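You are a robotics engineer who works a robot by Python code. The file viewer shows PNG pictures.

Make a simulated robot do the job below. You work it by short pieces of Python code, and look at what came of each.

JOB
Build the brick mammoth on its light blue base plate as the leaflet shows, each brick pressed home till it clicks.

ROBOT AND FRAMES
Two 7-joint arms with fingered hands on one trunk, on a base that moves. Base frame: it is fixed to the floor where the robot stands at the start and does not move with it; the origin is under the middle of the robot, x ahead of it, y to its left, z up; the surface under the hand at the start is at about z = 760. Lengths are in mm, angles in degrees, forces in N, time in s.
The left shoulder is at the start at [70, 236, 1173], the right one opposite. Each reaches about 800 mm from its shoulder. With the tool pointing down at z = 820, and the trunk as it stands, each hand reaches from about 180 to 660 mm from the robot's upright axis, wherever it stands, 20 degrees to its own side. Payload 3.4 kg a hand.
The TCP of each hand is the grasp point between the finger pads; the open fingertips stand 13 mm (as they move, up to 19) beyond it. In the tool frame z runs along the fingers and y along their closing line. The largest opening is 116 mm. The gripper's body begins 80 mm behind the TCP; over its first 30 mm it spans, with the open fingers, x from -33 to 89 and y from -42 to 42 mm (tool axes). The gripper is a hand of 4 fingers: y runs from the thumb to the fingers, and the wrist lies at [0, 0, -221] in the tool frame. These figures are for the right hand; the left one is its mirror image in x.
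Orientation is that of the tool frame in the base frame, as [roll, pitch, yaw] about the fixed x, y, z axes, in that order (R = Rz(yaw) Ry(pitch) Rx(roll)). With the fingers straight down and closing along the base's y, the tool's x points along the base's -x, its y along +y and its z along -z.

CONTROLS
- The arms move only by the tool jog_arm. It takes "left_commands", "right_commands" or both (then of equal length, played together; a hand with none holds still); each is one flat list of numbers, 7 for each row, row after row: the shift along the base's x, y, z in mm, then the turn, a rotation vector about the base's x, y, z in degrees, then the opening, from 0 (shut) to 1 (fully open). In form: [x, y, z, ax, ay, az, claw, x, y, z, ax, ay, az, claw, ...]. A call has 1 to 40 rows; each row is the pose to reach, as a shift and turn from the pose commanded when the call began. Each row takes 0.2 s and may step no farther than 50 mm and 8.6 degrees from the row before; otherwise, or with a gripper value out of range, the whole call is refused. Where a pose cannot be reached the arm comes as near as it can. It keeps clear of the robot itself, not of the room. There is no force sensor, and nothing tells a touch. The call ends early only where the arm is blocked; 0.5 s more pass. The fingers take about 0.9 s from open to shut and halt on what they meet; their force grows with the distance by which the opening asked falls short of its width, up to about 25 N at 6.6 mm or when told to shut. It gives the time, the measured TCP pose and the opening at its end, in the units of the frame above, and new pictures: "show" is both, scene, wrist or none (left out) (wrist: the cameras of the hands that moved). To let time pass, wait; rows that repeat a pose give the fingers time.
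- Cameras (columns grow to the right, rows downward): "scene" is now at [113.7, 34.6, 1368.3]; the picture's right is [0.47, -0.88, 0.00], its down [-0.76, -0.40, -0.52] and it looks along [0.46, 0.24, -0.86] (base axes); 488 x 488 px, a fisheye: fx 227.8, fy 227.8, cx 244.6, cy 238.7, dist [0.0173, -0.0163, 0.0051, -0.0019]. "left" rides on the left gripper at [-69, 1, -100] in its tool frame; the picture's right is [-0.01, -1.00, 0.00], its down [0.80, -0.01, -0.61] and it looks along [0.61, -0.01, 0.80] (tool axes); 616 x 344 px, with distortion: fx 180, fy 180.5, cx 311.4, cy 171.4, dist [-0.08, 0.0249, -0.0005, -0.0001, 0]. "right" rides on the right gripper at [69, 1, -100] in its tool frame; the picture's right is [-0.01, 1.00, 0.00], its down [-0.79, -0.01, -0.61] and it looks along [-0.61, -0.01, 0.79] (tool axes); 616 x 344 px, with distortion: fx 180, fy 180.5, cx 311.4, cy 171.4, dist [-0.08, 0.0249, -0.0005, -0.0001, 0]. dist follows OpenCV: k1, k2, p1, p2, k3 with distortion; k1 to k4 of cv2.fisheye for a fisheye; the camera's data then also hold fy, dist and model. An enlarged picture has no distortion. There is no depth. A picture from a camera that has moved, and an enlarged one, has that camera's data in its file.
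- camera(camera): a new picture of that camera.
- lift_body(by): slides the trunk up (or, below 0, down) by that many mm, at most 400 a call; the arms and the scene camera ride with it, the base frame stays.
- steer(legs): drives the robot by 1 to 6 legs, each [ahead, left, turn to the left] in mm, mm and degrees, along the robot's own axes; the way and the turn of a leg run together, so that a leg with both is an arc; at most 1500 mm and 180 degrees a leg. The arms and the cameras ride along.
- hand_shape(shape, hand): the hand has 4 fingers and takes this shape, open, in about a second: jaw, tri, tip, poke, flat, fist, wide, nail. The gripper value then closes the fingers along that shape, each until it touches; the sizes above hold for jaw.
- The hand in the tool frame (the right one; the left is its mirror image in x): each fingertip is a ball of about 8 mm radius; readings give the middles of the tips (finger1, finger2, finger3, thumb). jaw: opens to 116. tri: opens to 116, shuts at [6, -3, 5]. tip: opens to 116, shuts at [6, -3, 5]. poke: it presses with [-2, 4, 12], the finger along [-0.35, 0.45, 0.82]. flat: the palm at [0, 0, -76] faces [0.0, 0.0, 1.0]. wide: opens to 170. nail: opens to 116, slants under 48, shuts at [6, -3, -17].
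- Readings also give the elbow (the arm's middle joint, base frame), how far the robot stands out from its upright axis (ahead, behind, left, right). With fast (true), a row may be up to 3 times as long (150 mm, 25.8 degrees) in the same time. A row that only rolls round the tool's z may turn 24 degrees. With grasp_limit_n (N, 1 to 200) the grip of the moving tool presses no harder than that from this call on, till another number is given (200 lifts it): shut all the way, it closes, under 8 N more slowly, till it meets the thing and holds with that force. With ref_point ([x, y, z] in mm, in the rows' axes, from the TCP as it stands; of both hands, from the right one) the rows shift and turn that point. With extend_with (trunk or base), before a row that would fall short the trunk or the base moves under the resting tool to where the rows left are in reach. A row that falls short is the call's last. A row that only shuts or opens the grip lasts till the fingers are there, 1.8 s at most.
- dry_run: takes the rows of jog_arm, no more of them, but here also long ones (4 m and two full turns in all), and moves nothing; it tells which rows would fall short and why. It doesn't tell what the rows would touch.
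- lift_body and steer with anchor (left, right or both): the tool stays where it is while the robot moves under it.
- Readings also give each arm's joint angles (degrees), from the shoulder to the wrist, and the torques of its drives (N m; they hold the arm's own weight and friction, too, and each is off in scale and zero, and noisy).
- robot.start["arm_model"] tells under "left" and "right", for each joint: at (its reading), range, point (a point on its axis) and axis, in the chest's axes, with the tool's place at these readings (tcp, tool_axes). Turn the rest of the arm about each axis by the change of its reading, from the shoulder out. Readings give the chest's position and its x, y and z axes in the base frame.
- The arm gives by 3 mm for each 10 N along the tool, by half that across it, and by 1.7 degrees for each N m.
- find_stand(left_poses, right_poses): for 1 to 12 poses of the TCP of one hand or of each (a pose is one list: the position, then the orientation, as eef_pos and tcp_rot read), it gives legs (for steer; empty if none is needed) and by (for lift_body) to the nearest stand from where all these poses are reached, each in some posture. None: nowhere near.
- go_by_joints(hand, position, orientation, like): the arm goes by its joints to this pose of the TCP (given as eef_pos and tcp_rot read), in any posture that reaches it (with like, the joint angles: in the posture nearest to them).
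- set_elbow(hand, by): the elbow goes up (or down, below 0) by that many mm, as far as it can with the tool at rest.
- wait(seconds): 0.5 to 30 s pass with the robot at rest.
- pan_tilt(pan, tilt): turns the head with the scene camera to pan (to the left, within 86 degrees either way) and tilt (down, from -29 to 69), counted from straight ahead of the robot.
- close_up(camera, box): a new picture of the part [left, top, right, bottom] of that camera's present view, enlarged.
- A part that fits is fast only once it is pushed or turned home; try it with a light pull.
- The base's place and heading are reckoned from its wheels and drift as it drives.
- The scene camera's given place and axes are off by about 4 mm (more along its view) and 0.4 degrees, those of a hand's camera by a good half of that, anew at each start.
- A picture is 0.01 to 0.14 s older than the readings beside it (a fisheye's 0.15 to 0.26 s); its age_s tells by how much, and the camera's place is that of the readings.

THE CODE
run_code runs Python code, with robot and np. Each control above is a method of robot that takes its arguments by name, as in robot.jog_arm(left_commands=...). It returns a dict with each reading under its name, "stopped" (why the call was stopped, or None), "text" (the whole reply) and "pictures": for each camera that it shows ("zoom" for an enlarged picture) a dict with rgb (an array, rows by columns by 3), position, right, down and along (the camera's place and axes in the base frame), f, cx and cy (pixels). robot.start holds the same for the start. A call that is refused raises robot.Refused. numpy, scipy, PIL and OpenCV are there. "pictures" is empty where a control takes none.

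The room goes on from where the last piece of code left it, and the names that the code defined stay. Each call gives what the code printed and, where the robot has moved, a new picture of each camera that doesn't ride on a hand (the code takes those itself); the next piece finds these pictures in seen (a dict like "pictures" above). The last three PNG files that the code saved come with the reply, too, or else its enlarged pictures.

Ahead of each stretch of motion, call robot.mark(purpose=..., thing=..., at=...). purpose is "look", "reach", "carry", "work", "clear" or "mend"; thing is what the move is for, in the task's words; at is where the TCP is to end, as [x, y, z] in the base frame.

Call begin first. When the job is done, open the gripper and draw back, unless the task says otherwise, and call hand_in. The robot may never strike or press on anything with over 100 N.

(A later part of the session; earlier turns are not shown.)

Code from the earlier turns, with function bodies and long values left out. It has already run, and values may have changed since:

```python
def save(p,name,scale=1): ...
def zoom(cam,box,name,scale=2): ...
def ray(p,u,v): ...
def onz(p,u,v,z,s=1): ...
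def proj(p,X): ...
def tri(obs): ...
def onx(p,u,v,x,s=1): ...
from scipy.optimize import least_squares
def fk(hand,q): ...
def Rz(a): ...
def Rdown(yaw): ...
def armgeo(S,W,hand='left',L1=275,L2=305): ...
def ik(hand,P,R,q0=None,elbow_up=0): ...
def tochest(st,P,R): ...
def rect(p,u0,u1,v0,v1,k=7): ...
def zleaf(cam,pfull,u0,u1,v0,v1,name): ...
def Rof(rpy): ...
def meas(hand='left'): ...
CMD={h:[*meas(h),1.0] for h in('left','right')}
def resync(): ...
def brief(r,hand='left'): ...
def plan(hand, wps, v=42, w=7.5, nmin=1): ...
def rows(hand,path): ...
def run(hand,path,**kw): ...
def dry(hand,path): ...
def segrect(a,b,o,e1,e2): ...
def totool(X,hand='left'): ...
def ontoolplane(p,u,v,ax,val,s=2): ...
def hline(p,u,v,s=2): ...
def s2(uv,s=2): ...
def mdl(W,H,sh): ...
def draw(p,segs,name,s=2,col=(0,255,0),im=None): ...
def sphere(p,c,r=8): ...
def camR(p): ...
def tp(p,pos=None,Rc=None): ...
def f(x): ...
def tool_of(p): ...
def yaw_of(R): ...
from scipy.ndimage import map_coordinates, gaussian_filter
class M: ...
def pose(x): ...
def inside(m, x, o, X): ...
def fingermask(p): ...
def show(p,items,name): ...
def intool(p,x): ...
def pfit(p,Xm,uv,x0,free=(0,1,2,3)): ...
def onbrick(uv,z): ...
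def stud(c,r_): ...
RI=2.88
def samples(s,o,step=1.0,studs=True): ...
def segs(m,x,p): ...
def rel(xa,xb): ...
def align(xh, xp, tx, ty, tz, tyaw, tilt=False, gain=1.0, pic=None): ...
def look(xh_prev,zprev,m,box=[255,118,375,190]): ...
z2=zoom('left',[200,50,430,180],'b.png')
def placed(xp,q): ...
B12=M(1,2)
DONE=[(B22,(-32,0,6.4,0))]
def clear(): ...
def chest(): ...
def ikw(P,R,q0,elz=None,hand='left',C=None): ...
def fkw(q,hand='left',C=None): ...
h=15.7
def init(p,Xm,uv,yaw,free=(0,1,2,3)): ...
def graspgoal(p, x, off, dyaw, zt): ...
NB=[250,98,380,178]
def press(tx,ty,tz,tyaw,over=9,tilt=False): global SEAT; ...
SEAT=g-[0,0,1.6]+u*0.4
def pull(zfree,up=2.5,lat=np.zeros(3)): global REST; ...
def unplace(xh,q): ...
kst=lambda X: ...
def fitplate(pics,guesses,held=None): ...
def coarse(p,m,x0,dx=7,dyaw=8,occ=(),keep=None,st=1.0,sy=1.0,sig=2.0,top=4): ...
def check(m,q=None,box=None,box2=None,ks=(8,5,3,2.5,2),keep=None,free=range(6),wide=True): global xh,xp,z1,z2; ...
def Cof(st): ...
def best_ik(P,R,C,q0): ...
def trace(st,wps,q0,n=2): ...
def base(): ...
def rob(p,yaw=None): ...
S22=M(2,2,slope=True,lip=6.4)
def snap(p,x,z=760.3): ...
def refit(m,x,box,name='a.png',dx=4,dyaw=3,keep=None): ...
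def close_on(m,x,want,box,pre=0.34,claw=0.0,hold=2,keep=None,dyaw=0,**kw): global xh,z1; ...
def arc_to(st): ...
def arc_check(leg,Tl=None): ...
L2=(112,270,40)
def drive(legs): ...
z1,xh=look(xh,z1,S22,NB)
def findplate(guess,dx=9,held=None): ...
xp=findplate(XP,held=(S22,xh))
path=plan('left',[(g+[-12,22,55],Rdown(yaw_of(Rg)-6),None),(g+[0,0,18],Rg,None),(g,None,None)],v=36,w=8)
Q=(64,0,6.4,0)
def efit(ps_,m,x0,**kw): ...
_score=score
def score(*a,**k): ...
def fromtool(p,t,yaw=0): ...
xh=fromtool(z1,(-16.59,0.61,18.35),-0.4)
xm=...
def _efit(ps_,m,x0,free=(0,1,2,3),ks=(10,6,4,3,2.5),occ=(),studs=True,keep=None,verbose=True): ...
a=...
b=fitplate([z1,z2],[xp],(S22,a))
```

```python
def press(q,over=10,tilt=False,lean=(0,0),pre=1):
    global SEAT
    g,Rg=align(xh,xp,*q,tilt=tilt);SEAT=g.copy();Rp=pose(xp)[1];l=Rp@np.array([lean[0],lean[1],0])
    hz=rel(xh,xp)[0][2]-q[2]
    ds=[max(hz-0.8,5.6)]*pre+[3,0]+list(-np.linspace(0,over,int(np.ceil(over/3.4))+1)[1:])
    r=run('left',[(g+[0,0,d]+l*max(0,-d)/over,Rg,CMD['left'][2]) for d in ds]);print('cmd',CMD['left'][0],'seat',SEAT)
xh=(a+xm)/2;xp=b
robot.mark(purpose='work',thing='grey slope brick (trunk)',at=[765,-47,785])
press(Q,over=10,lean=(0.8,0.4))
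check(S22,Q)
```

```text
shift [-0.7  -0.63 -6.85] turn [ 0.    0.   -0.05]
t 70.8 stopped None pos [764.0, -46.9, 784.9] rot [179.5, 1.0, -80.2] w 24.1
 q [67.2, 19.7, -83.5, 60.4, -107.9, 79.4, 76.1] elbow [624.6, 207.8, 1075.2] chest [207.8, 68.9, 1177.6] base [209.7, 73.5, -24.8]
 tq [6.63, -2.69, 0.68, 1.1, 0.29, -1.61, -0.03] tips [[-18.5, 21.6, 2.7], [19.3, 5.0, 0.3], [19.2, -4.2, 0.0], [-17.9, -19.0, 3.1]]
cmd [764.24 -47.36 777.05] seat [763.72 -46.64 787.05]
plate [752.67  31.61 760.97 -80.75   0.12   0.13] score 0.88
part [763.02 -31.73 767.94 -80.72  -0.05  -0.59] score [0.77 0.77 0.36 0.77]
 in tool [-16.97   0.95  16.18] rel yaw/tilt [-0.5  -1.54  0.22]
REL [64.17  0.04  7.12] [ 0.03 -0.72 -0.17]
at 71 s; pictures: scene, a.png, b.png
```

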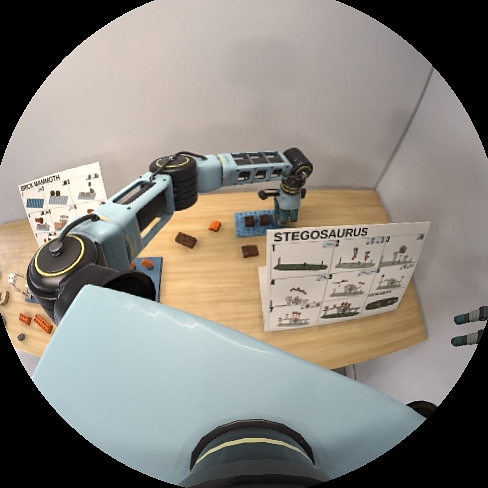

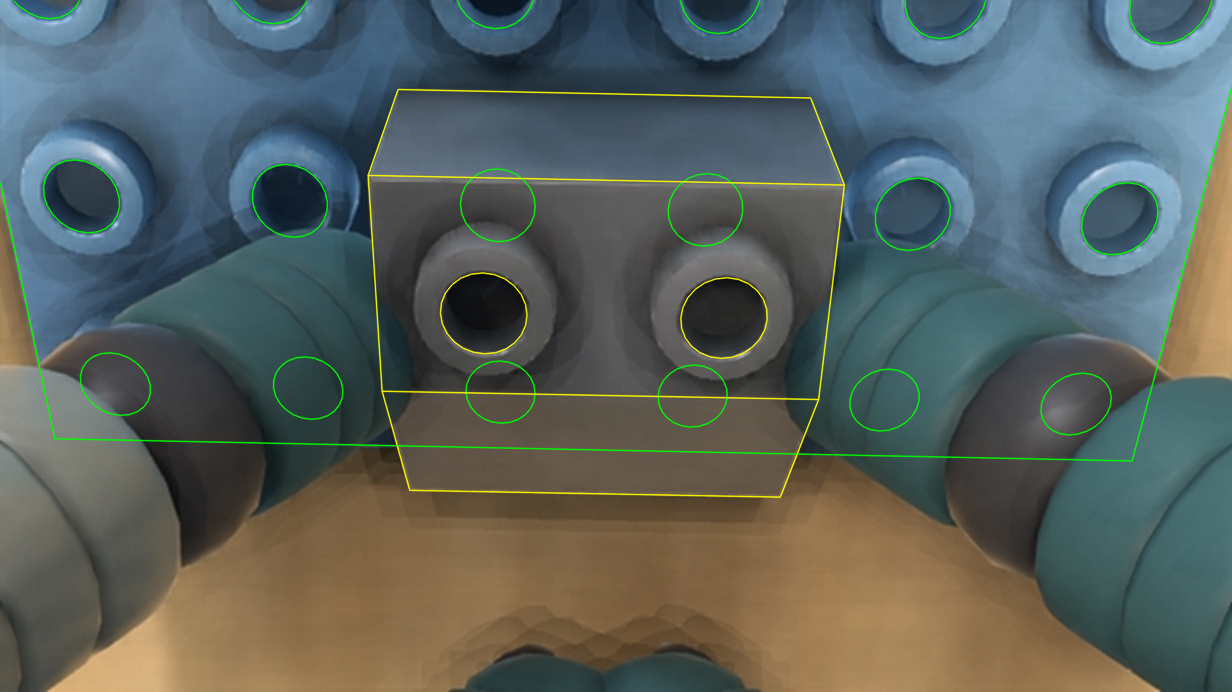

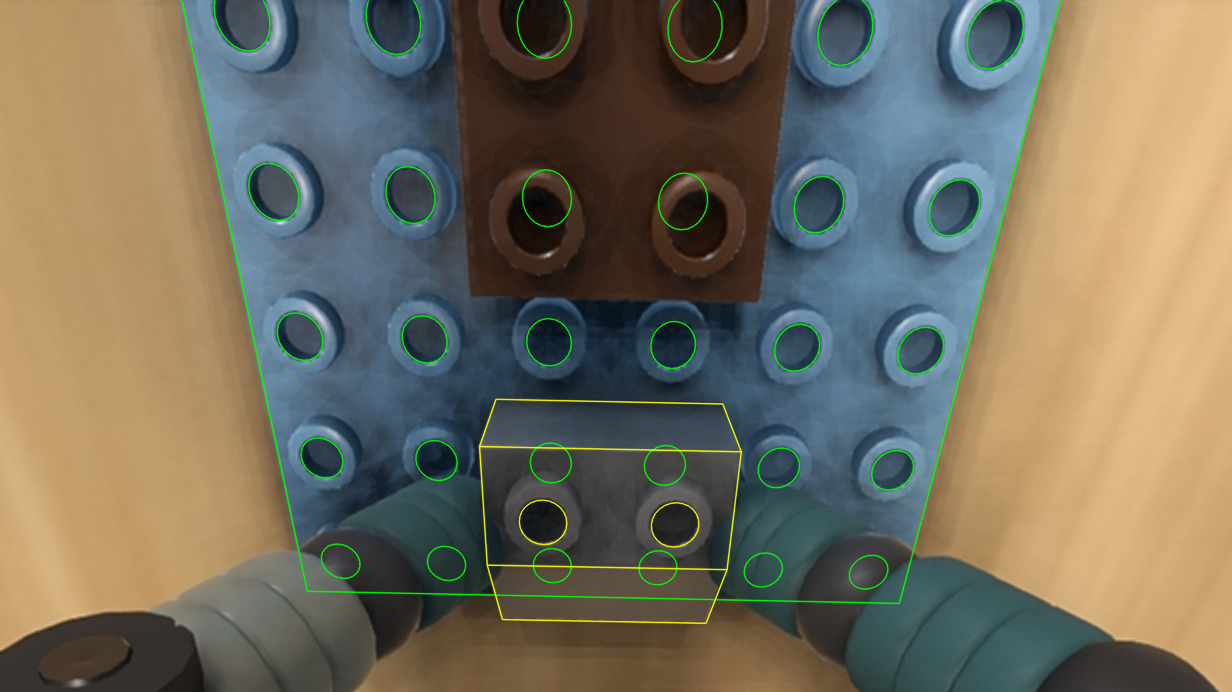

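```python
def more(d,lean=(0,0),n=2,tilt=None):
    g,Rg,c=CMD['left'];g=g.copy();l=pose(xp)[1]@np.array([lean[0],lean[1],0])
    return run('left',[(g+(l-[0,0,d])*(i+1)/n,Rg,c) for i in range(n)])
more(4.5,lean=(0.5,0))
check(S22,Q)
```

```text
t 71.6 stopped None pos [764.0, -48.0, 783.4] rot [179.5, 1.0, -80.2] w 24.9
 q [67.1, 19.4, -83.5, 59.7, -107.9, 79.3, 75.8] elbow [625.6, 207.0, 1076.0] chest [207.1, 68.9, 1176.9] base [209.7, 73.4, -24.8]
 tq [3.48, -2.9, -0.8, 0.9, 0.31, -1.76, 0.0] tips [[-18.5, 21.6, 2.7], [19.3, 5.0, 0.3], [19.2, -4.2, 0.0], [-17.9, -19.0, 3.1]]
plate [752.33  30.9  761.36 -80.69  -0.08   0.18] score 0.88
part [762.79 -32.44 768.28 -80.66  -0.18  -0.6 ] score [0.76 0.76 0.76 0.76]
 in tool [-16.98   1.18  15.35] rel yaw/tilt [-0.44 -1.65  0.27]
REL [64.17  0.06  7.11] [ 0.03 -0.78 -0.1 ]
at 72 s; pictures: scene, a.png, b.png
```

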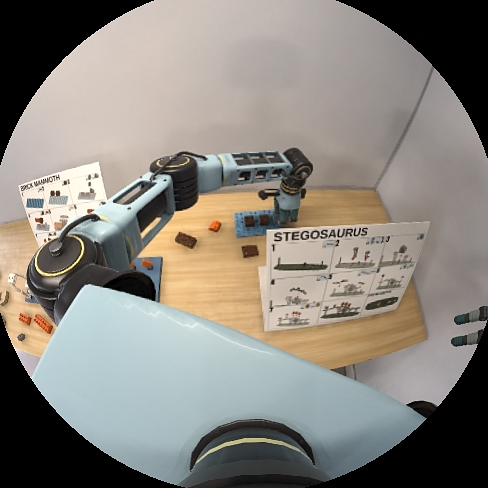

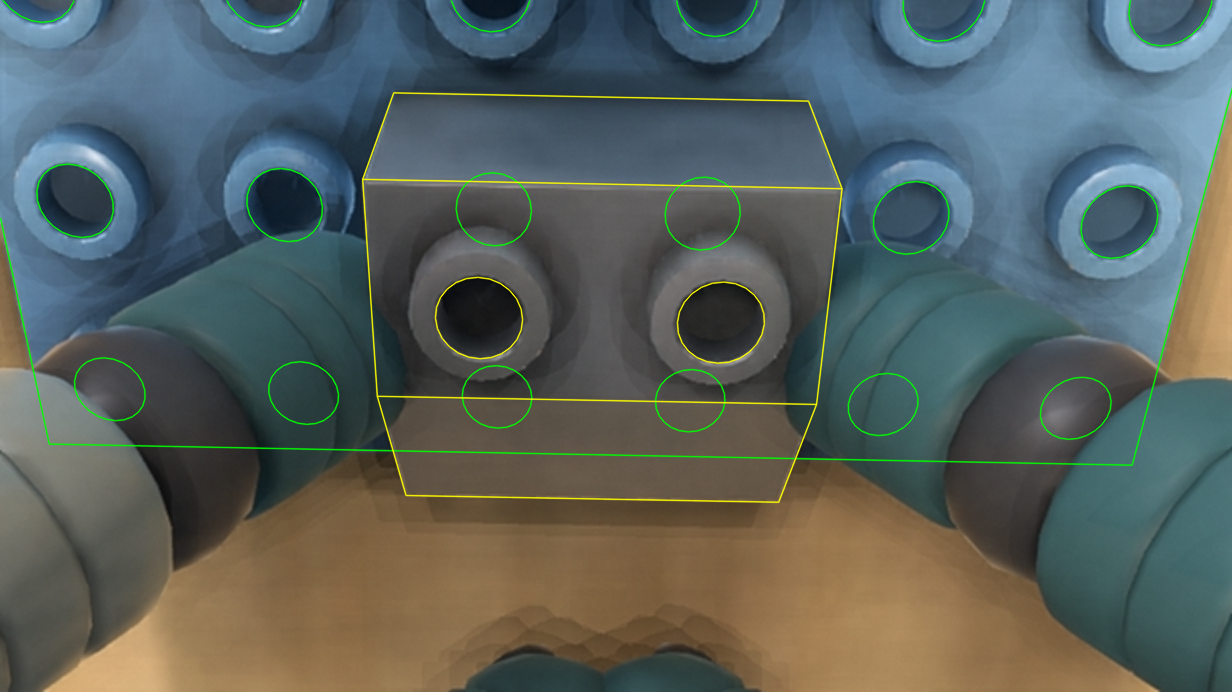

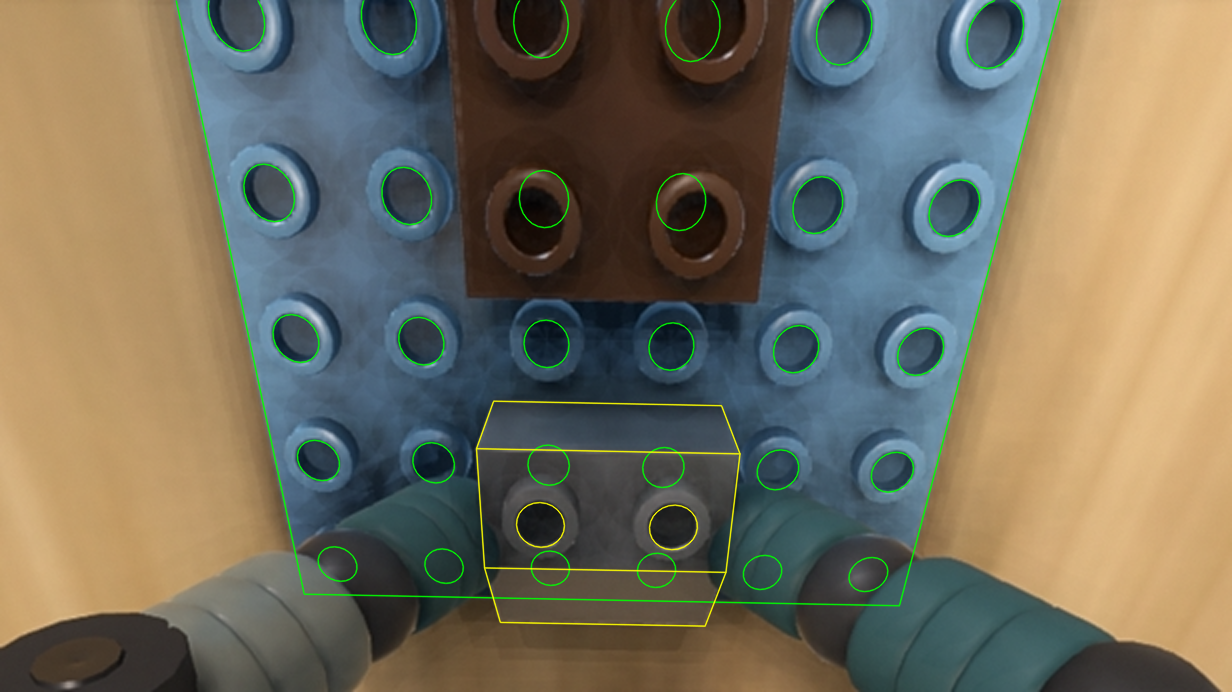

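```python
def hole(p,xp_,c,zz):
    # centre of a stud hole near plate-frame point c, found in the plane z=zz of the plate frame
    t,R=pose(xp_);im=gaussian_filter(p['rgb'].astype(float).sum(2),.6);c=np.array(c[:2],float);r0=RI
    a=np.linspace(0,2*np.pi,90,endpoint=False);U=np.stack([np.cos(a),np.sin(a)],1)
    for w in (.9,.5,.35):
        rr=r0+np.linspace(-w,w,41);X=np.concatenate([c+U[:,None]*rr[None,:,None],np.full((90,41,1),zz)],2)
        uv=proj(p,X.reshape(-1,3)@R.T+t);pr=map_coordinates(im,[uv[:,1],uv[:,0]],order=3).reshape(90,41)
        g=np.abs(np.gradient(gaussian_filter(pr,(0,1.5)),axis=1));j=np.argmax(g,1);P=c+U*rr[j][:,None];ok=(j>0)&(j<40)
        s=least_squares(lambda v:np.linalg.norm(P[ok]-v[:2],axis=1)-v[2],[*c,r0],loss='cauchy',f_scale=.05);c=s.x[:2];r0=s.x[2]
    return c,r0
def studheight(p,xp_,pts,zz):
    C=np.array([hole(p,xp_,c,zz)[0] for c in pts]);N=np.array(pts,float)[:,:2]
    t,R=pose(xp_);o=(np.array(p['position'])-t)@R
    k=np.sqrt(((C-C.mean(0))**2).sum()/((N-N.mean(0))**2).sum())
    zt=o[2]-(o[2]-zz)/k;cc=o[:2]+(C.mean(0)-o[:2])/k
    print('holes',C.ravel(),'-> stud top z %.2f (nominal %.2f) centre off'%(zt,zz),cc-N.mean(0));return zt
zs=zoom('left',[262,105,366,163],'a.png')
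studheight(zs,xp,[(56.3,-8),(56.3,8)],29.9)
studheight(z1,xp,[(56.3,-8),(56.3,8)],29.9)
studheight(z1,xp,[(56,-24),(56,24),(56,-40),(56,40)],10.7)
zs2=zoom('left',[262,28,366,86],'b.png')
studheight(zs2,xp,[(24,-8),(24,8)],29.9)
```

```text
holes [56.13 -7.87 56.1   8.1 ] -> stud top z 29.72 (nominal 29.90) centre off [-0.1   0.12]
holes [56.09 -7.88 56.06  8.08] -> stud top z 29.68 (nominal 29.90) centre off [-0.13  0.11]
holes [ 56.03 -23.99  55.95  24.1   56.03 -39.97  55.98  40.03] -> stud top z 10.76 (nominal 10.70) centre off [-0.03  0.04]
holes [24.15 -7.82 24.13  8.18] -> stud top z 29.89 (nominal 29.90) centre off [0.14 0.18]
at 72 s; pictures: a.png, b.png
```

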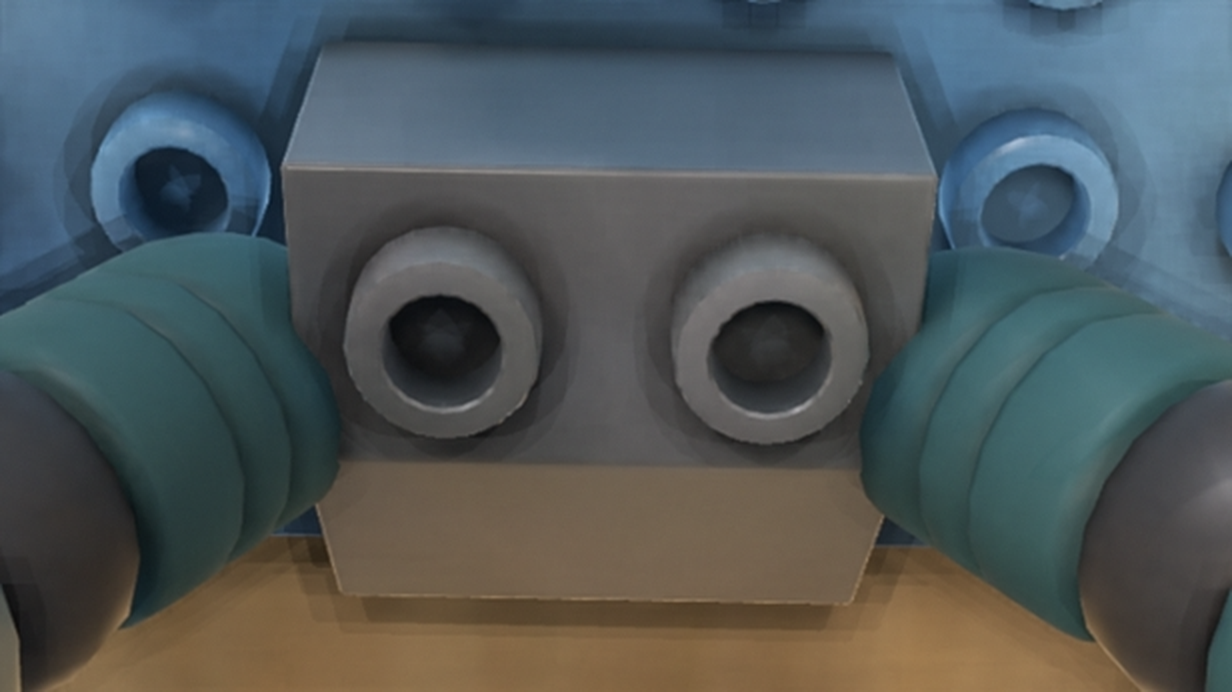

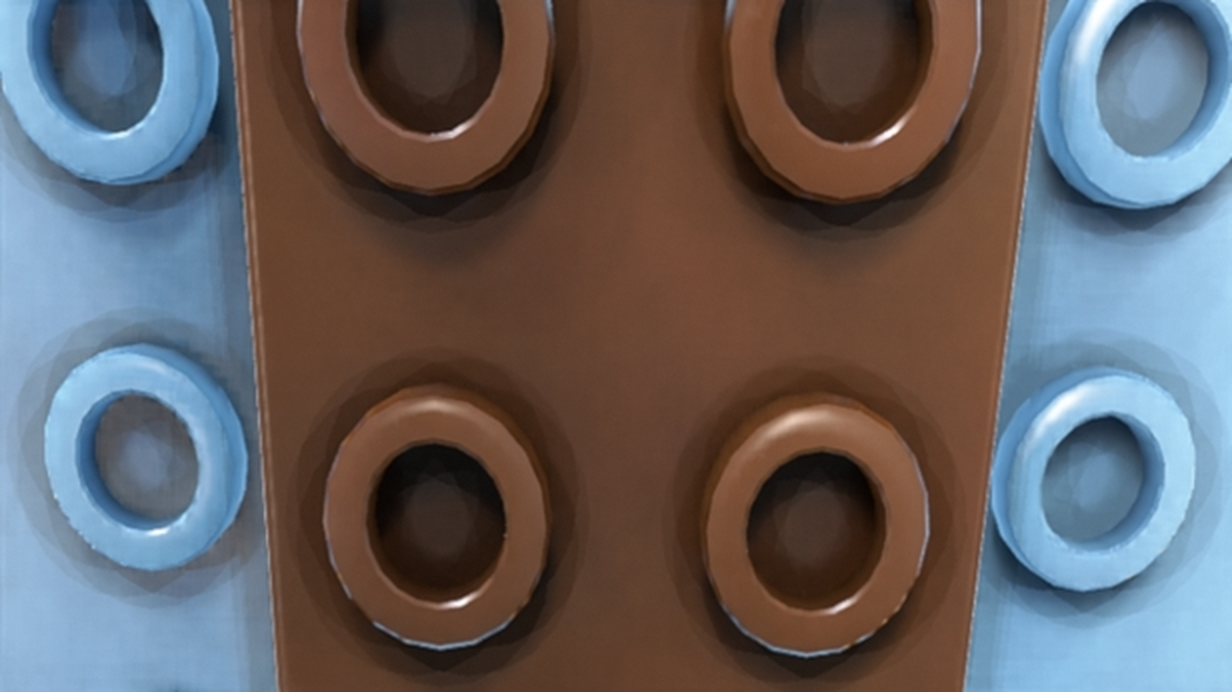

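```python
GAP=0.2;S22=M(2,2,slope=True,lip=6.4);S23=M(3,2,slope=True,lip=6.4);GAP=0.3
Rp=pose(xp)[1]
r=pull(785.2,up=2.3,lat=-Rp@np.array([1.0,0.3,0]))
check(S22,Q)
studheight(z1,xp,[(56,-8),(56,8)],29.9)
```

```text
t 73.0 stopped None pos [764.6, -47.9, 786.1] rot [179.4, 0.7, -80.1] w 25.0
 q [67.2, 20.7, -83.3, 62.3, -107.9, 79.5, 76.8] elbow [623.0, 214.2, 1072.7] chest [210.8, 67.5, 1174.7] base [209.7, 73.4, -24.8]
 tq [14.14, -1.1, 4.16, 1.69, -0.06, 0.02, -0.09] tips [[-18.6, 22.8, 2.7], [19.3, 5.0, 0.3], [19.2, -4.2, 0.0], [-17.9, -19.0, 3.1]]
plate [752.23  29.91 760.8  -80.74   0.12   0.11] score 0.87
part [762.64 -33.77 767.1  -80.72   0.17  -0.69] score [0.78 0.78 0.78 0.78]
 in tool [-16.28   1.15  17.64] rel yaw/tilt [-0.41 -1.39  0.78]
REL [64.51  0.05  6.43] [ 0.02 -0.8   0.04]
holes [56.05 -7.95 56.04  8.01] -> stud top z 29.67 (nominal 29.90) centre off [0.15 0.03]
at 73 s; pictures: scene, a.png, b.png
```

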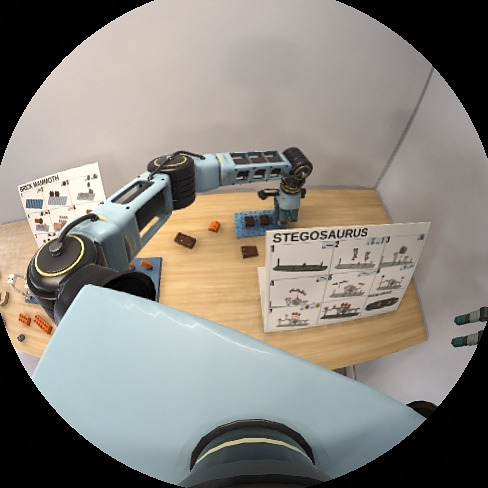

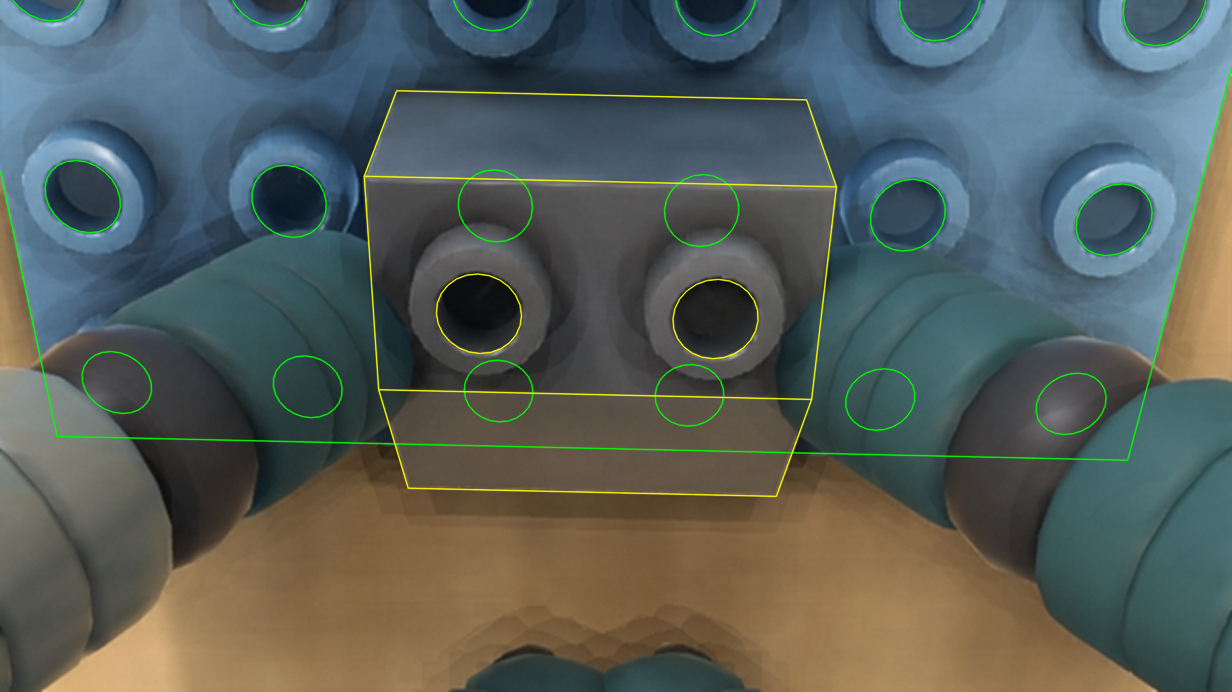

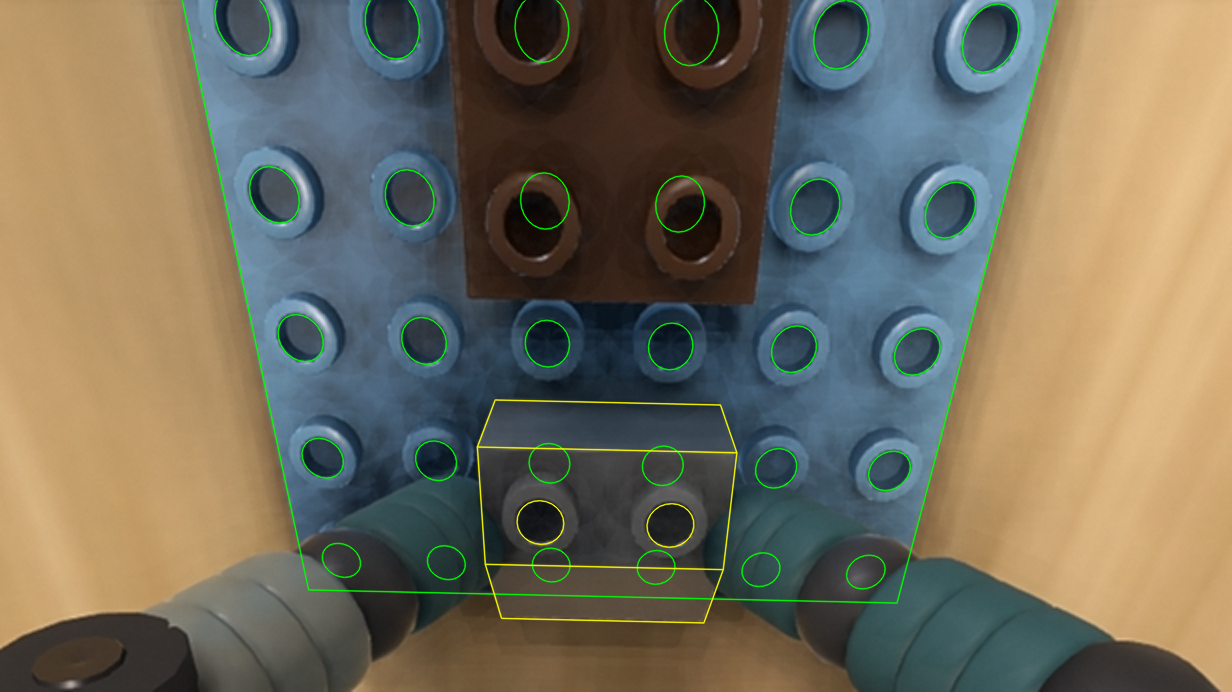

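```python
REST=CMD['left'][0].copy()
more(-2.5,n=1)
check(S22,Q)
studheight(z1,xp,[(56,-8),(56,8)],29.9)
```

```text
t 73.6 stopped None pos [764.9, -48.2, 789.8] rot [179.4, 0.7, -80.1] w 25.0
 q [67.4, 20.8, -83.3, 62.7, -107.8, 79.8, 77.0] elbow [628.1, 212.6, 1077.8] chest [210.8, 67.6, 1174.7] base [209.7, 73.4, -24.8]
 tq [14.31, -0.04, 3.93, 2.02, -0.06, 0.01, 0.0] tips [[-18.6, 22.8, 2.7], [19.3, 5.0, 0.3], [19.2, -4.2, 0.0], [-17.9, -19.0, 3.1]]
plate [752.67  30.2  762.26 -80.91   0.37  -1.01] score 0.88
part [762.85 -33.35 769.79 -80.96   0.26  -1.72] score [0.78 0.78 0.78 0.78]
 in tool [-16.02   1.15  17.59] rel yaw/tilt [-0.57 -2.36  0.85]
REL [64.49  0.05  6.41] [-0.05 -0.71 -0.12]
holes [56.07 -7.87 56.04  8.09] -> stud top z 29.66 (nominal 29.90) centre off [0.16 0.11]
at 74 s; pictures: scene, a.png, b.png
```

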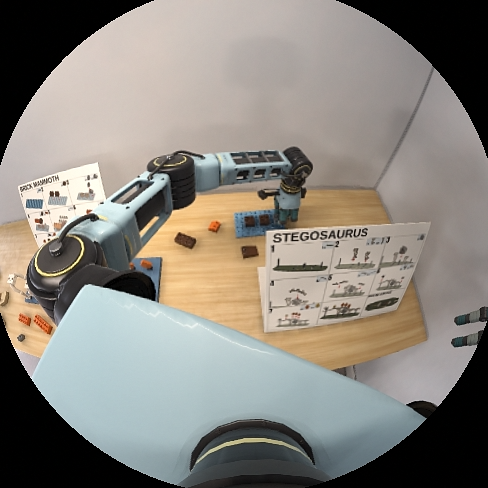

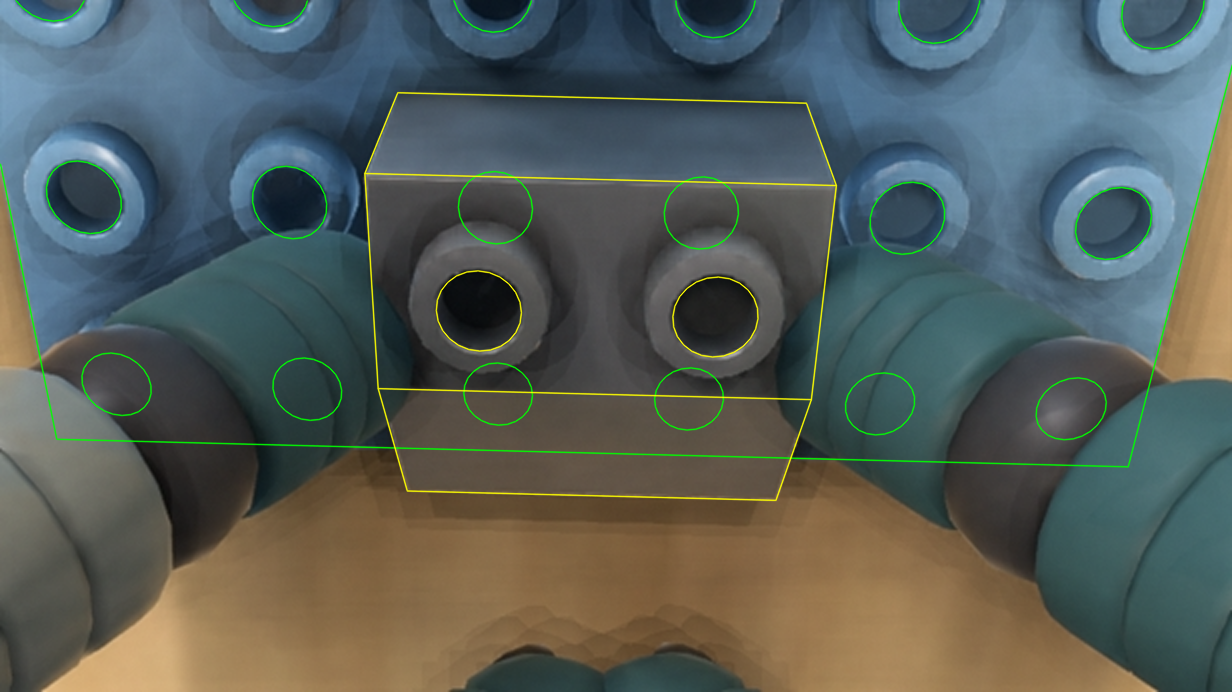

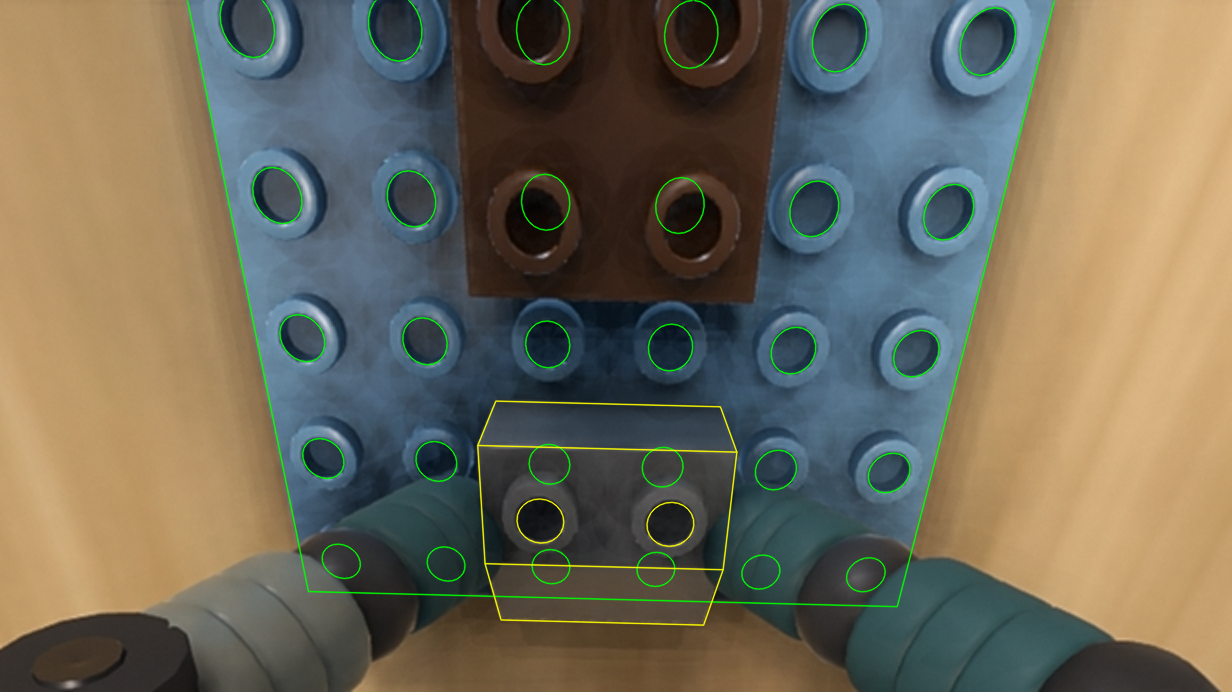

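```python
def release(rest,up=10,c1=0.23,c2=0.31,c3=0.40):
    Rg=CMD['left'][1]
    return run('left',[(rest,Rg,0.),(rest,Rg,c1),(rest+[0,0,1.5],Rg,c2),(rest+[0,0,up*.6],Rg,c3),(rest+[0,0,up],Rg,c3)])
robot.mark(purpose='clear',thing='grey slope brick (trunk)',at=[764,-47,800])
r=release(REST-[0,0,0.5],up=14)
check(S22,Q)
studheight(z1,xp,[(56,-8),(56,8)],29.9)
zs=zoom('left',[262,95,366,153],'c.png')
```

```text
t 75.2 stopped None pos [764.1, -48.2, 799.8] rot [179.4, 0.7, -80.1] w 45.8
 q [68.4, 21.4, -82.9, 64.0, -107.4, 81.1, 77.5] elbow [631.4, 214.1, 1082.0] chest [210.7, 67.5, 1174.7] base [209.7, 73.4, -24.8]
 tq [13.94, -0.92, 4.23, 1.5, 0.0, 0.05, -0.02] tips [[-19.1, 31.1, 5.0], [19.1, 30.0, 4.0], [18.6, -29.9, 5.0], [-18.4, -31.1, 5.4]]
plate [751.82  29.21 760.24 -81.05   0.04   0.03] score 0.99
part [761.91 -34.44 766.71 -81.1   -0.05  -0.55] score [0.34 0.4  0.8 ]
 in tool [-16.22   1.44  31.71] rel yaw/tilt [-0.8  -1.27  0.46]
REL [64.44  0.07  6.5 ] [-0.05 -0.58 -0.09]
holes [56.16 -7.87 56.15  8.09] -> stud top z 29.63 (nominal 29.90) centre off [0.26 0.11]
at 75 s; pictures: scene, a.png, b.png, c.png
```

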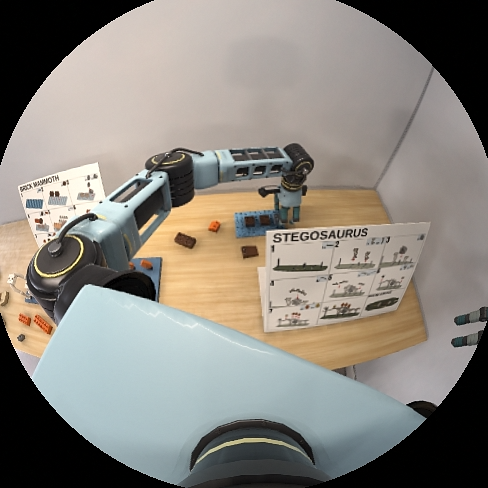

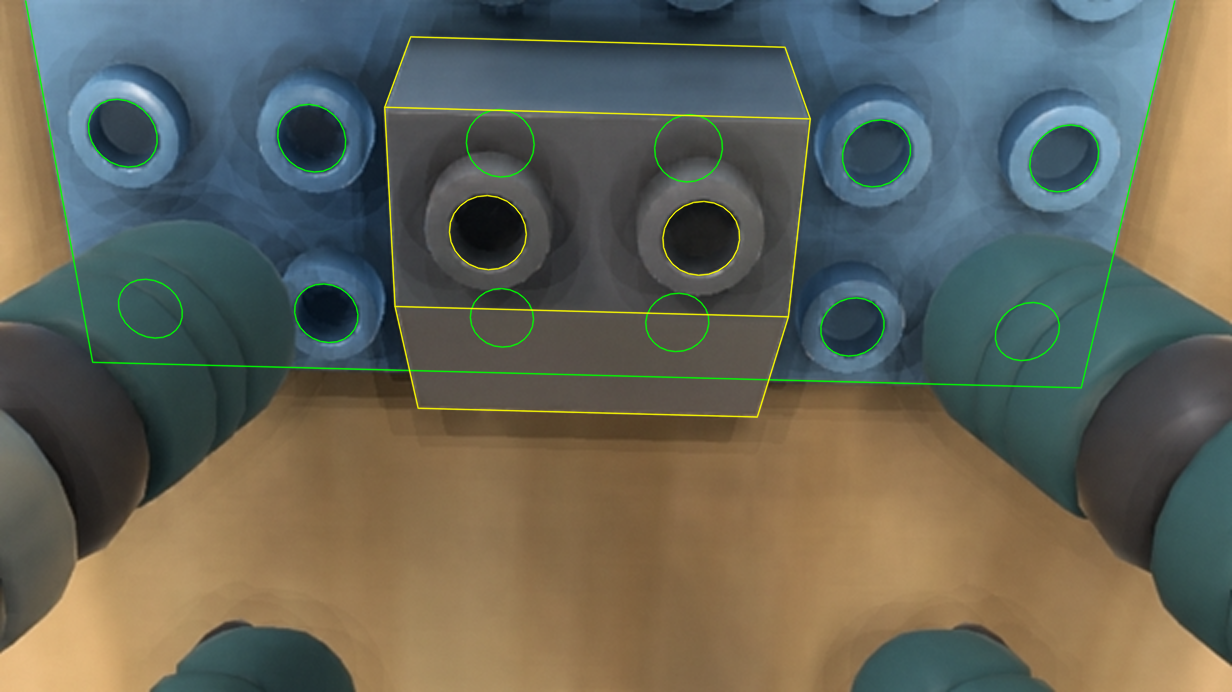

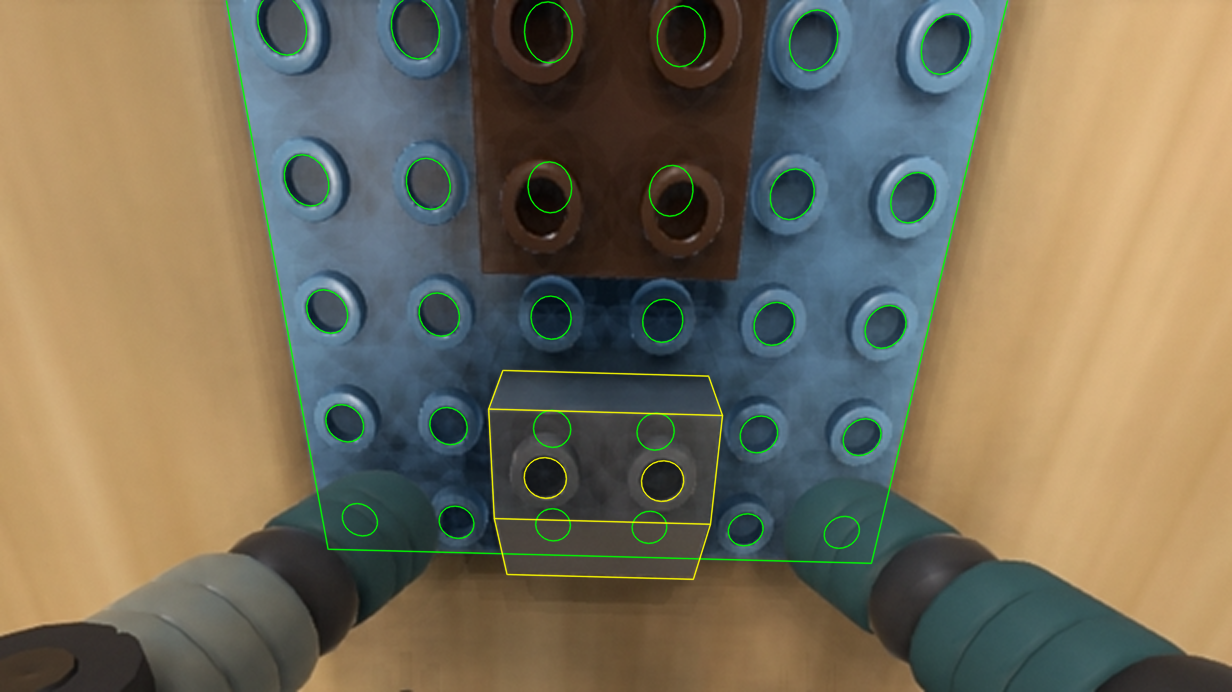

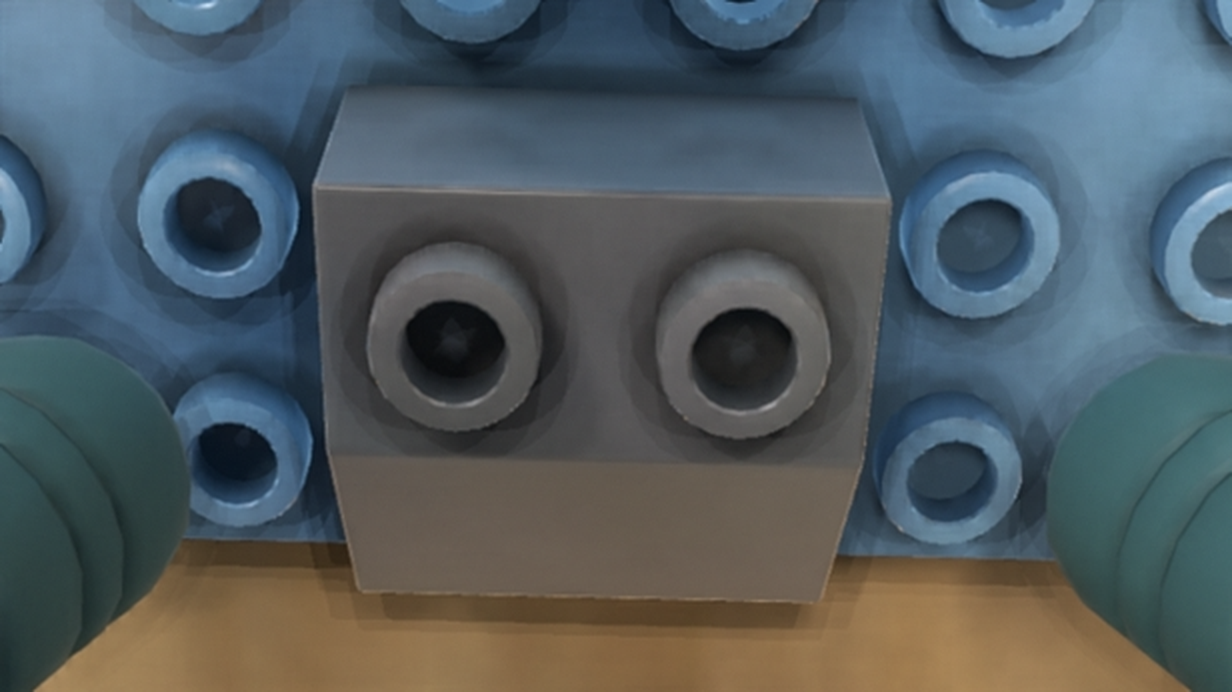

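```python
DONE.append((S22,Q));XP=xp.copy()
robot.mark(purpose='reach',thing='grey 1x2 brick',at=[202,868,780])
g=CMD['left'][0].copy();Tp,TR=rob((400,240,930),-115)
path=plan('left',[(g+[-3,6,32],None,None),((g+Tp)/2+[0,0,22],Rdown(-110),None),(Tp,TR,0.43)],w=8)
r=run('left',path);clear()
leg=arc_to(L2);print(leg);arc_check(leg)
r=drive([leg])
plf=robot.camera(camera='left')['pictures']['left']; save(plf,'l.png',2)
ps=r['pictures']['scene'];c=proj(ps,[[215,881,775]])[0];print(c)
zs=zoom('scene',[int(c[0])-30,int(c[1])-35,int(c[0])+52,int(c[1])+47],'a.png')
```

```text
t 77.8 stopped None pos [674.8, 122.2, 930.2] rot [-179.6, 0.1, -139.6] w 48.3
 q [74.1, 67.0, -77.2, 122.8, -96.6, 91.5, 30.4] elbow [588.3, 418.4, 1146.4] chest [210.5, 67.9, 1175.9] base [209.7, 73.4, -24.8]
 tq [8.35, 1.48, 5.05, 1.33, 0.0, 0.0, 0.03] tips [[-19.1, 31.5, 5.2], [18.9, 31.4, 4.4], [19.0, -31.5, 3.9], [-17.7, -31.8, 5.1]]
 clearance (axis) steg fore 198 upper 326 hand 156 | mam fore 210 upper 210 hand 374
[np.float64(-74.76140153883739), np.float64(219.29657096005602), np.float64(64.8)]
min: column, hand-mam, cam-mam, hand-steg, cam-steg, right-steg, relbow-wall [ 49. 126. 103. 156. 236.  76. 191.]
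t 81.3 stopped None pos [271.0, 710.1, 929.0] rot [180.0, 0.2, -75.6] w 48.3
 q [74.1, 66.9, -77.3, 122.8, -96.5, 91.6, 30.4] elbow [-31.1, 765.3, 1143.2] chest [114.9, 268.9, 1176.6] base [116.1, 270.2, 39.1]
 tq [8.4, 0.68, 4.63, 0.77, -0.08, -0.07, 0.0] tips [[-19.1, 31.5, 5.2], [18.9, 31.4, 4.4], [19.0, -31.5, 3.9], [-17.7, -31.8, 5.1]]
[194.24 206.96]
at 81 s; pictures: scene, l.png, a.png
```

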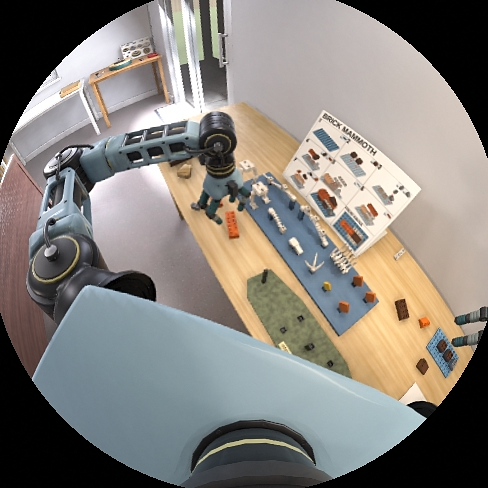

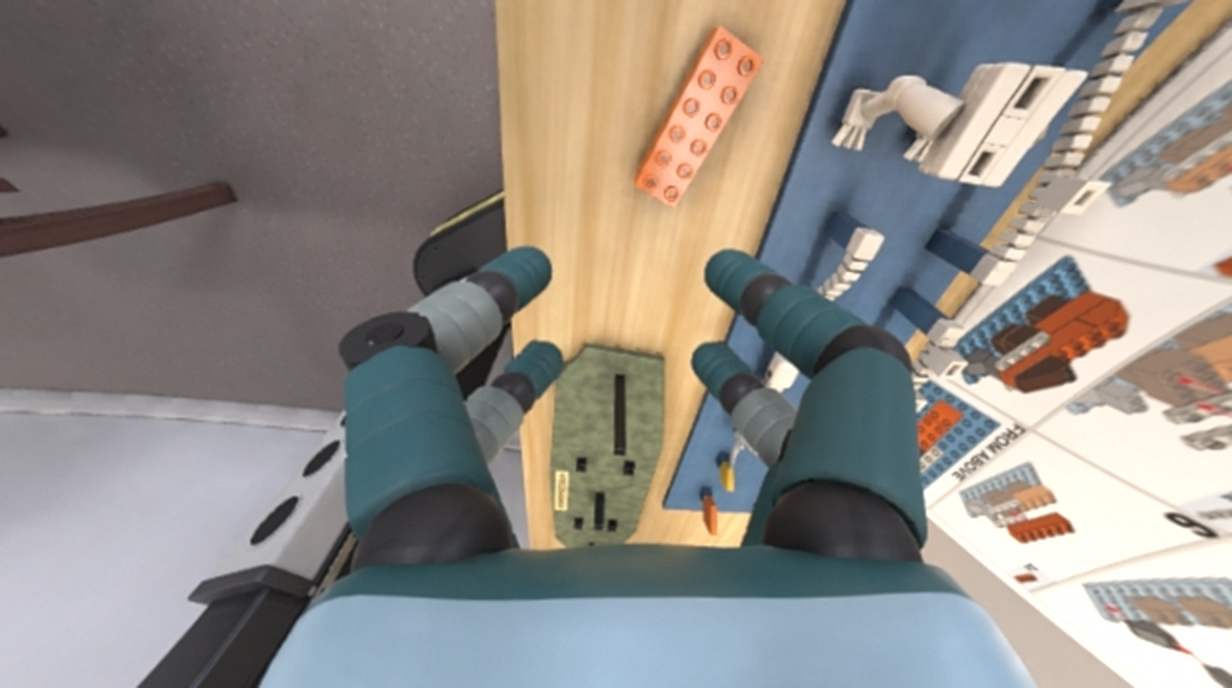

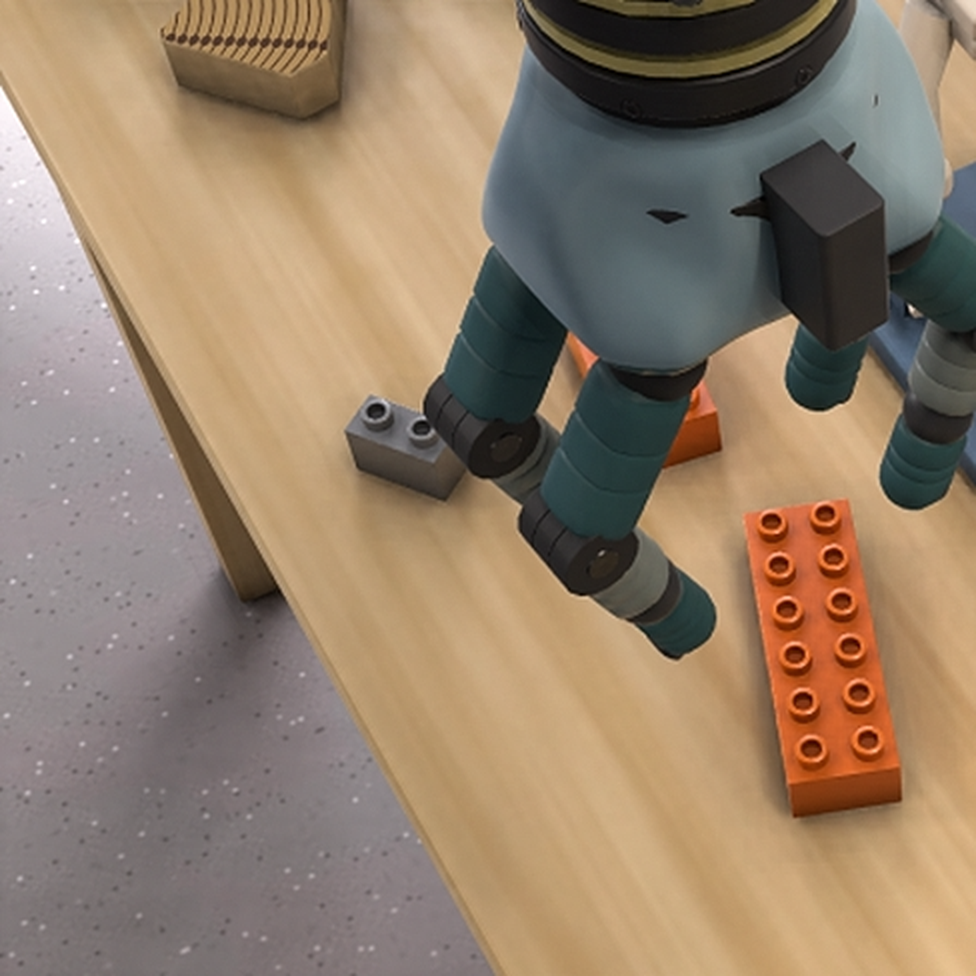

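```python
a=onz(zs,[376,421],[409,429],783.5,2);print('g12',a,a.mean(0),np.degrees(np.arctan2(*(a[1]-a[0])[[1,0]])))
o=onz(zs,[771,826,812,868],[523,515,750,740],783.5,2);print('o26 scene',o.mean(0))
o2=onz(plf,[723,746,651,671],[48,65,183,193],783.5,2);print('o26 hand',o2.mean(0),np.degrees(np.arctan2(*(o2[2]+o2[3]-o2[0]-o2[1])[[1,0]])))
print('edge',onz(plf,[496,505],[20,200],760,2))
```

```text
g12 [[215.29 889.96 783.5 ]
 [225.46 877.2  783.5 ]] [220.38 883.58 783.5 ] -51.44564276552702
o26 scene [307.96 762.5  783.5 ]
o26 hand [301.86 765.04 783.5 ] -102.64506694012748
edge [[175.19 787.27 760.  ]
 [188.71 684.71 760.  ]]
at 81 s; pictures: none, as the robot has not moved
```

```python
x=np.array([214.3,886.1,760.3,-138.5,0,0])
g,Rg=graspgoal(plf,x,(19,0),0,21.0);print(g,yaw_of(Rg))
path=plan('left',[(g+[8,-22,75],Rdown(yaw_of(Rg)+10),0.47),(g+[0,0,30],Rg,None),(g,None,None)],v=38,w=8)
dry('left',path)
r=run('left',path)
z1,x=refit(B12,x,NB,dx=6,dyaw=7)
```

```text
[197.63 873.62 781.63] -138.2881028335711
10 rows: every row is in reach
left fingertips at the last pose, as now bent (base frame): [[191.0, 910.0, 777.0], [163.0, 885.0, 778.0], [205.0, 837.0, 778.0], [233.0, 861.0, 777.0]]
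t 83.9 stopped None pos [196.3, 874.0, 782.4] rot [-179.9, -0.1, -138.6] w 53.9
 q [59.4, 71.5, -82.7, 89.7, -99.7, 68.1, -68.0] elbow [-60.0, 752.3, 1120.4] chest [114.8, 269.1, 1176.6] base [116.1, 270.1, 39.1]
 tq [8.1, 4.16, 4.65, 1.0, -0.11, -0.19, 0.01] tips [[-19.7, 34.8, 4.5], [18.7, 34.7, 4.5], [19.1, -34.9, 3.8], [-18.0, -36.0, 4.9]]
part [ 214.47  883.23  760.78 -137.04    0.      0.  ] [0.78 0.78 0.78]
 in tool [-20.29  -2.26  19.97] rel yaw/tilt [ 1.52  0.04 -0.15]
at 84 s; pictures: scene, a.png
```

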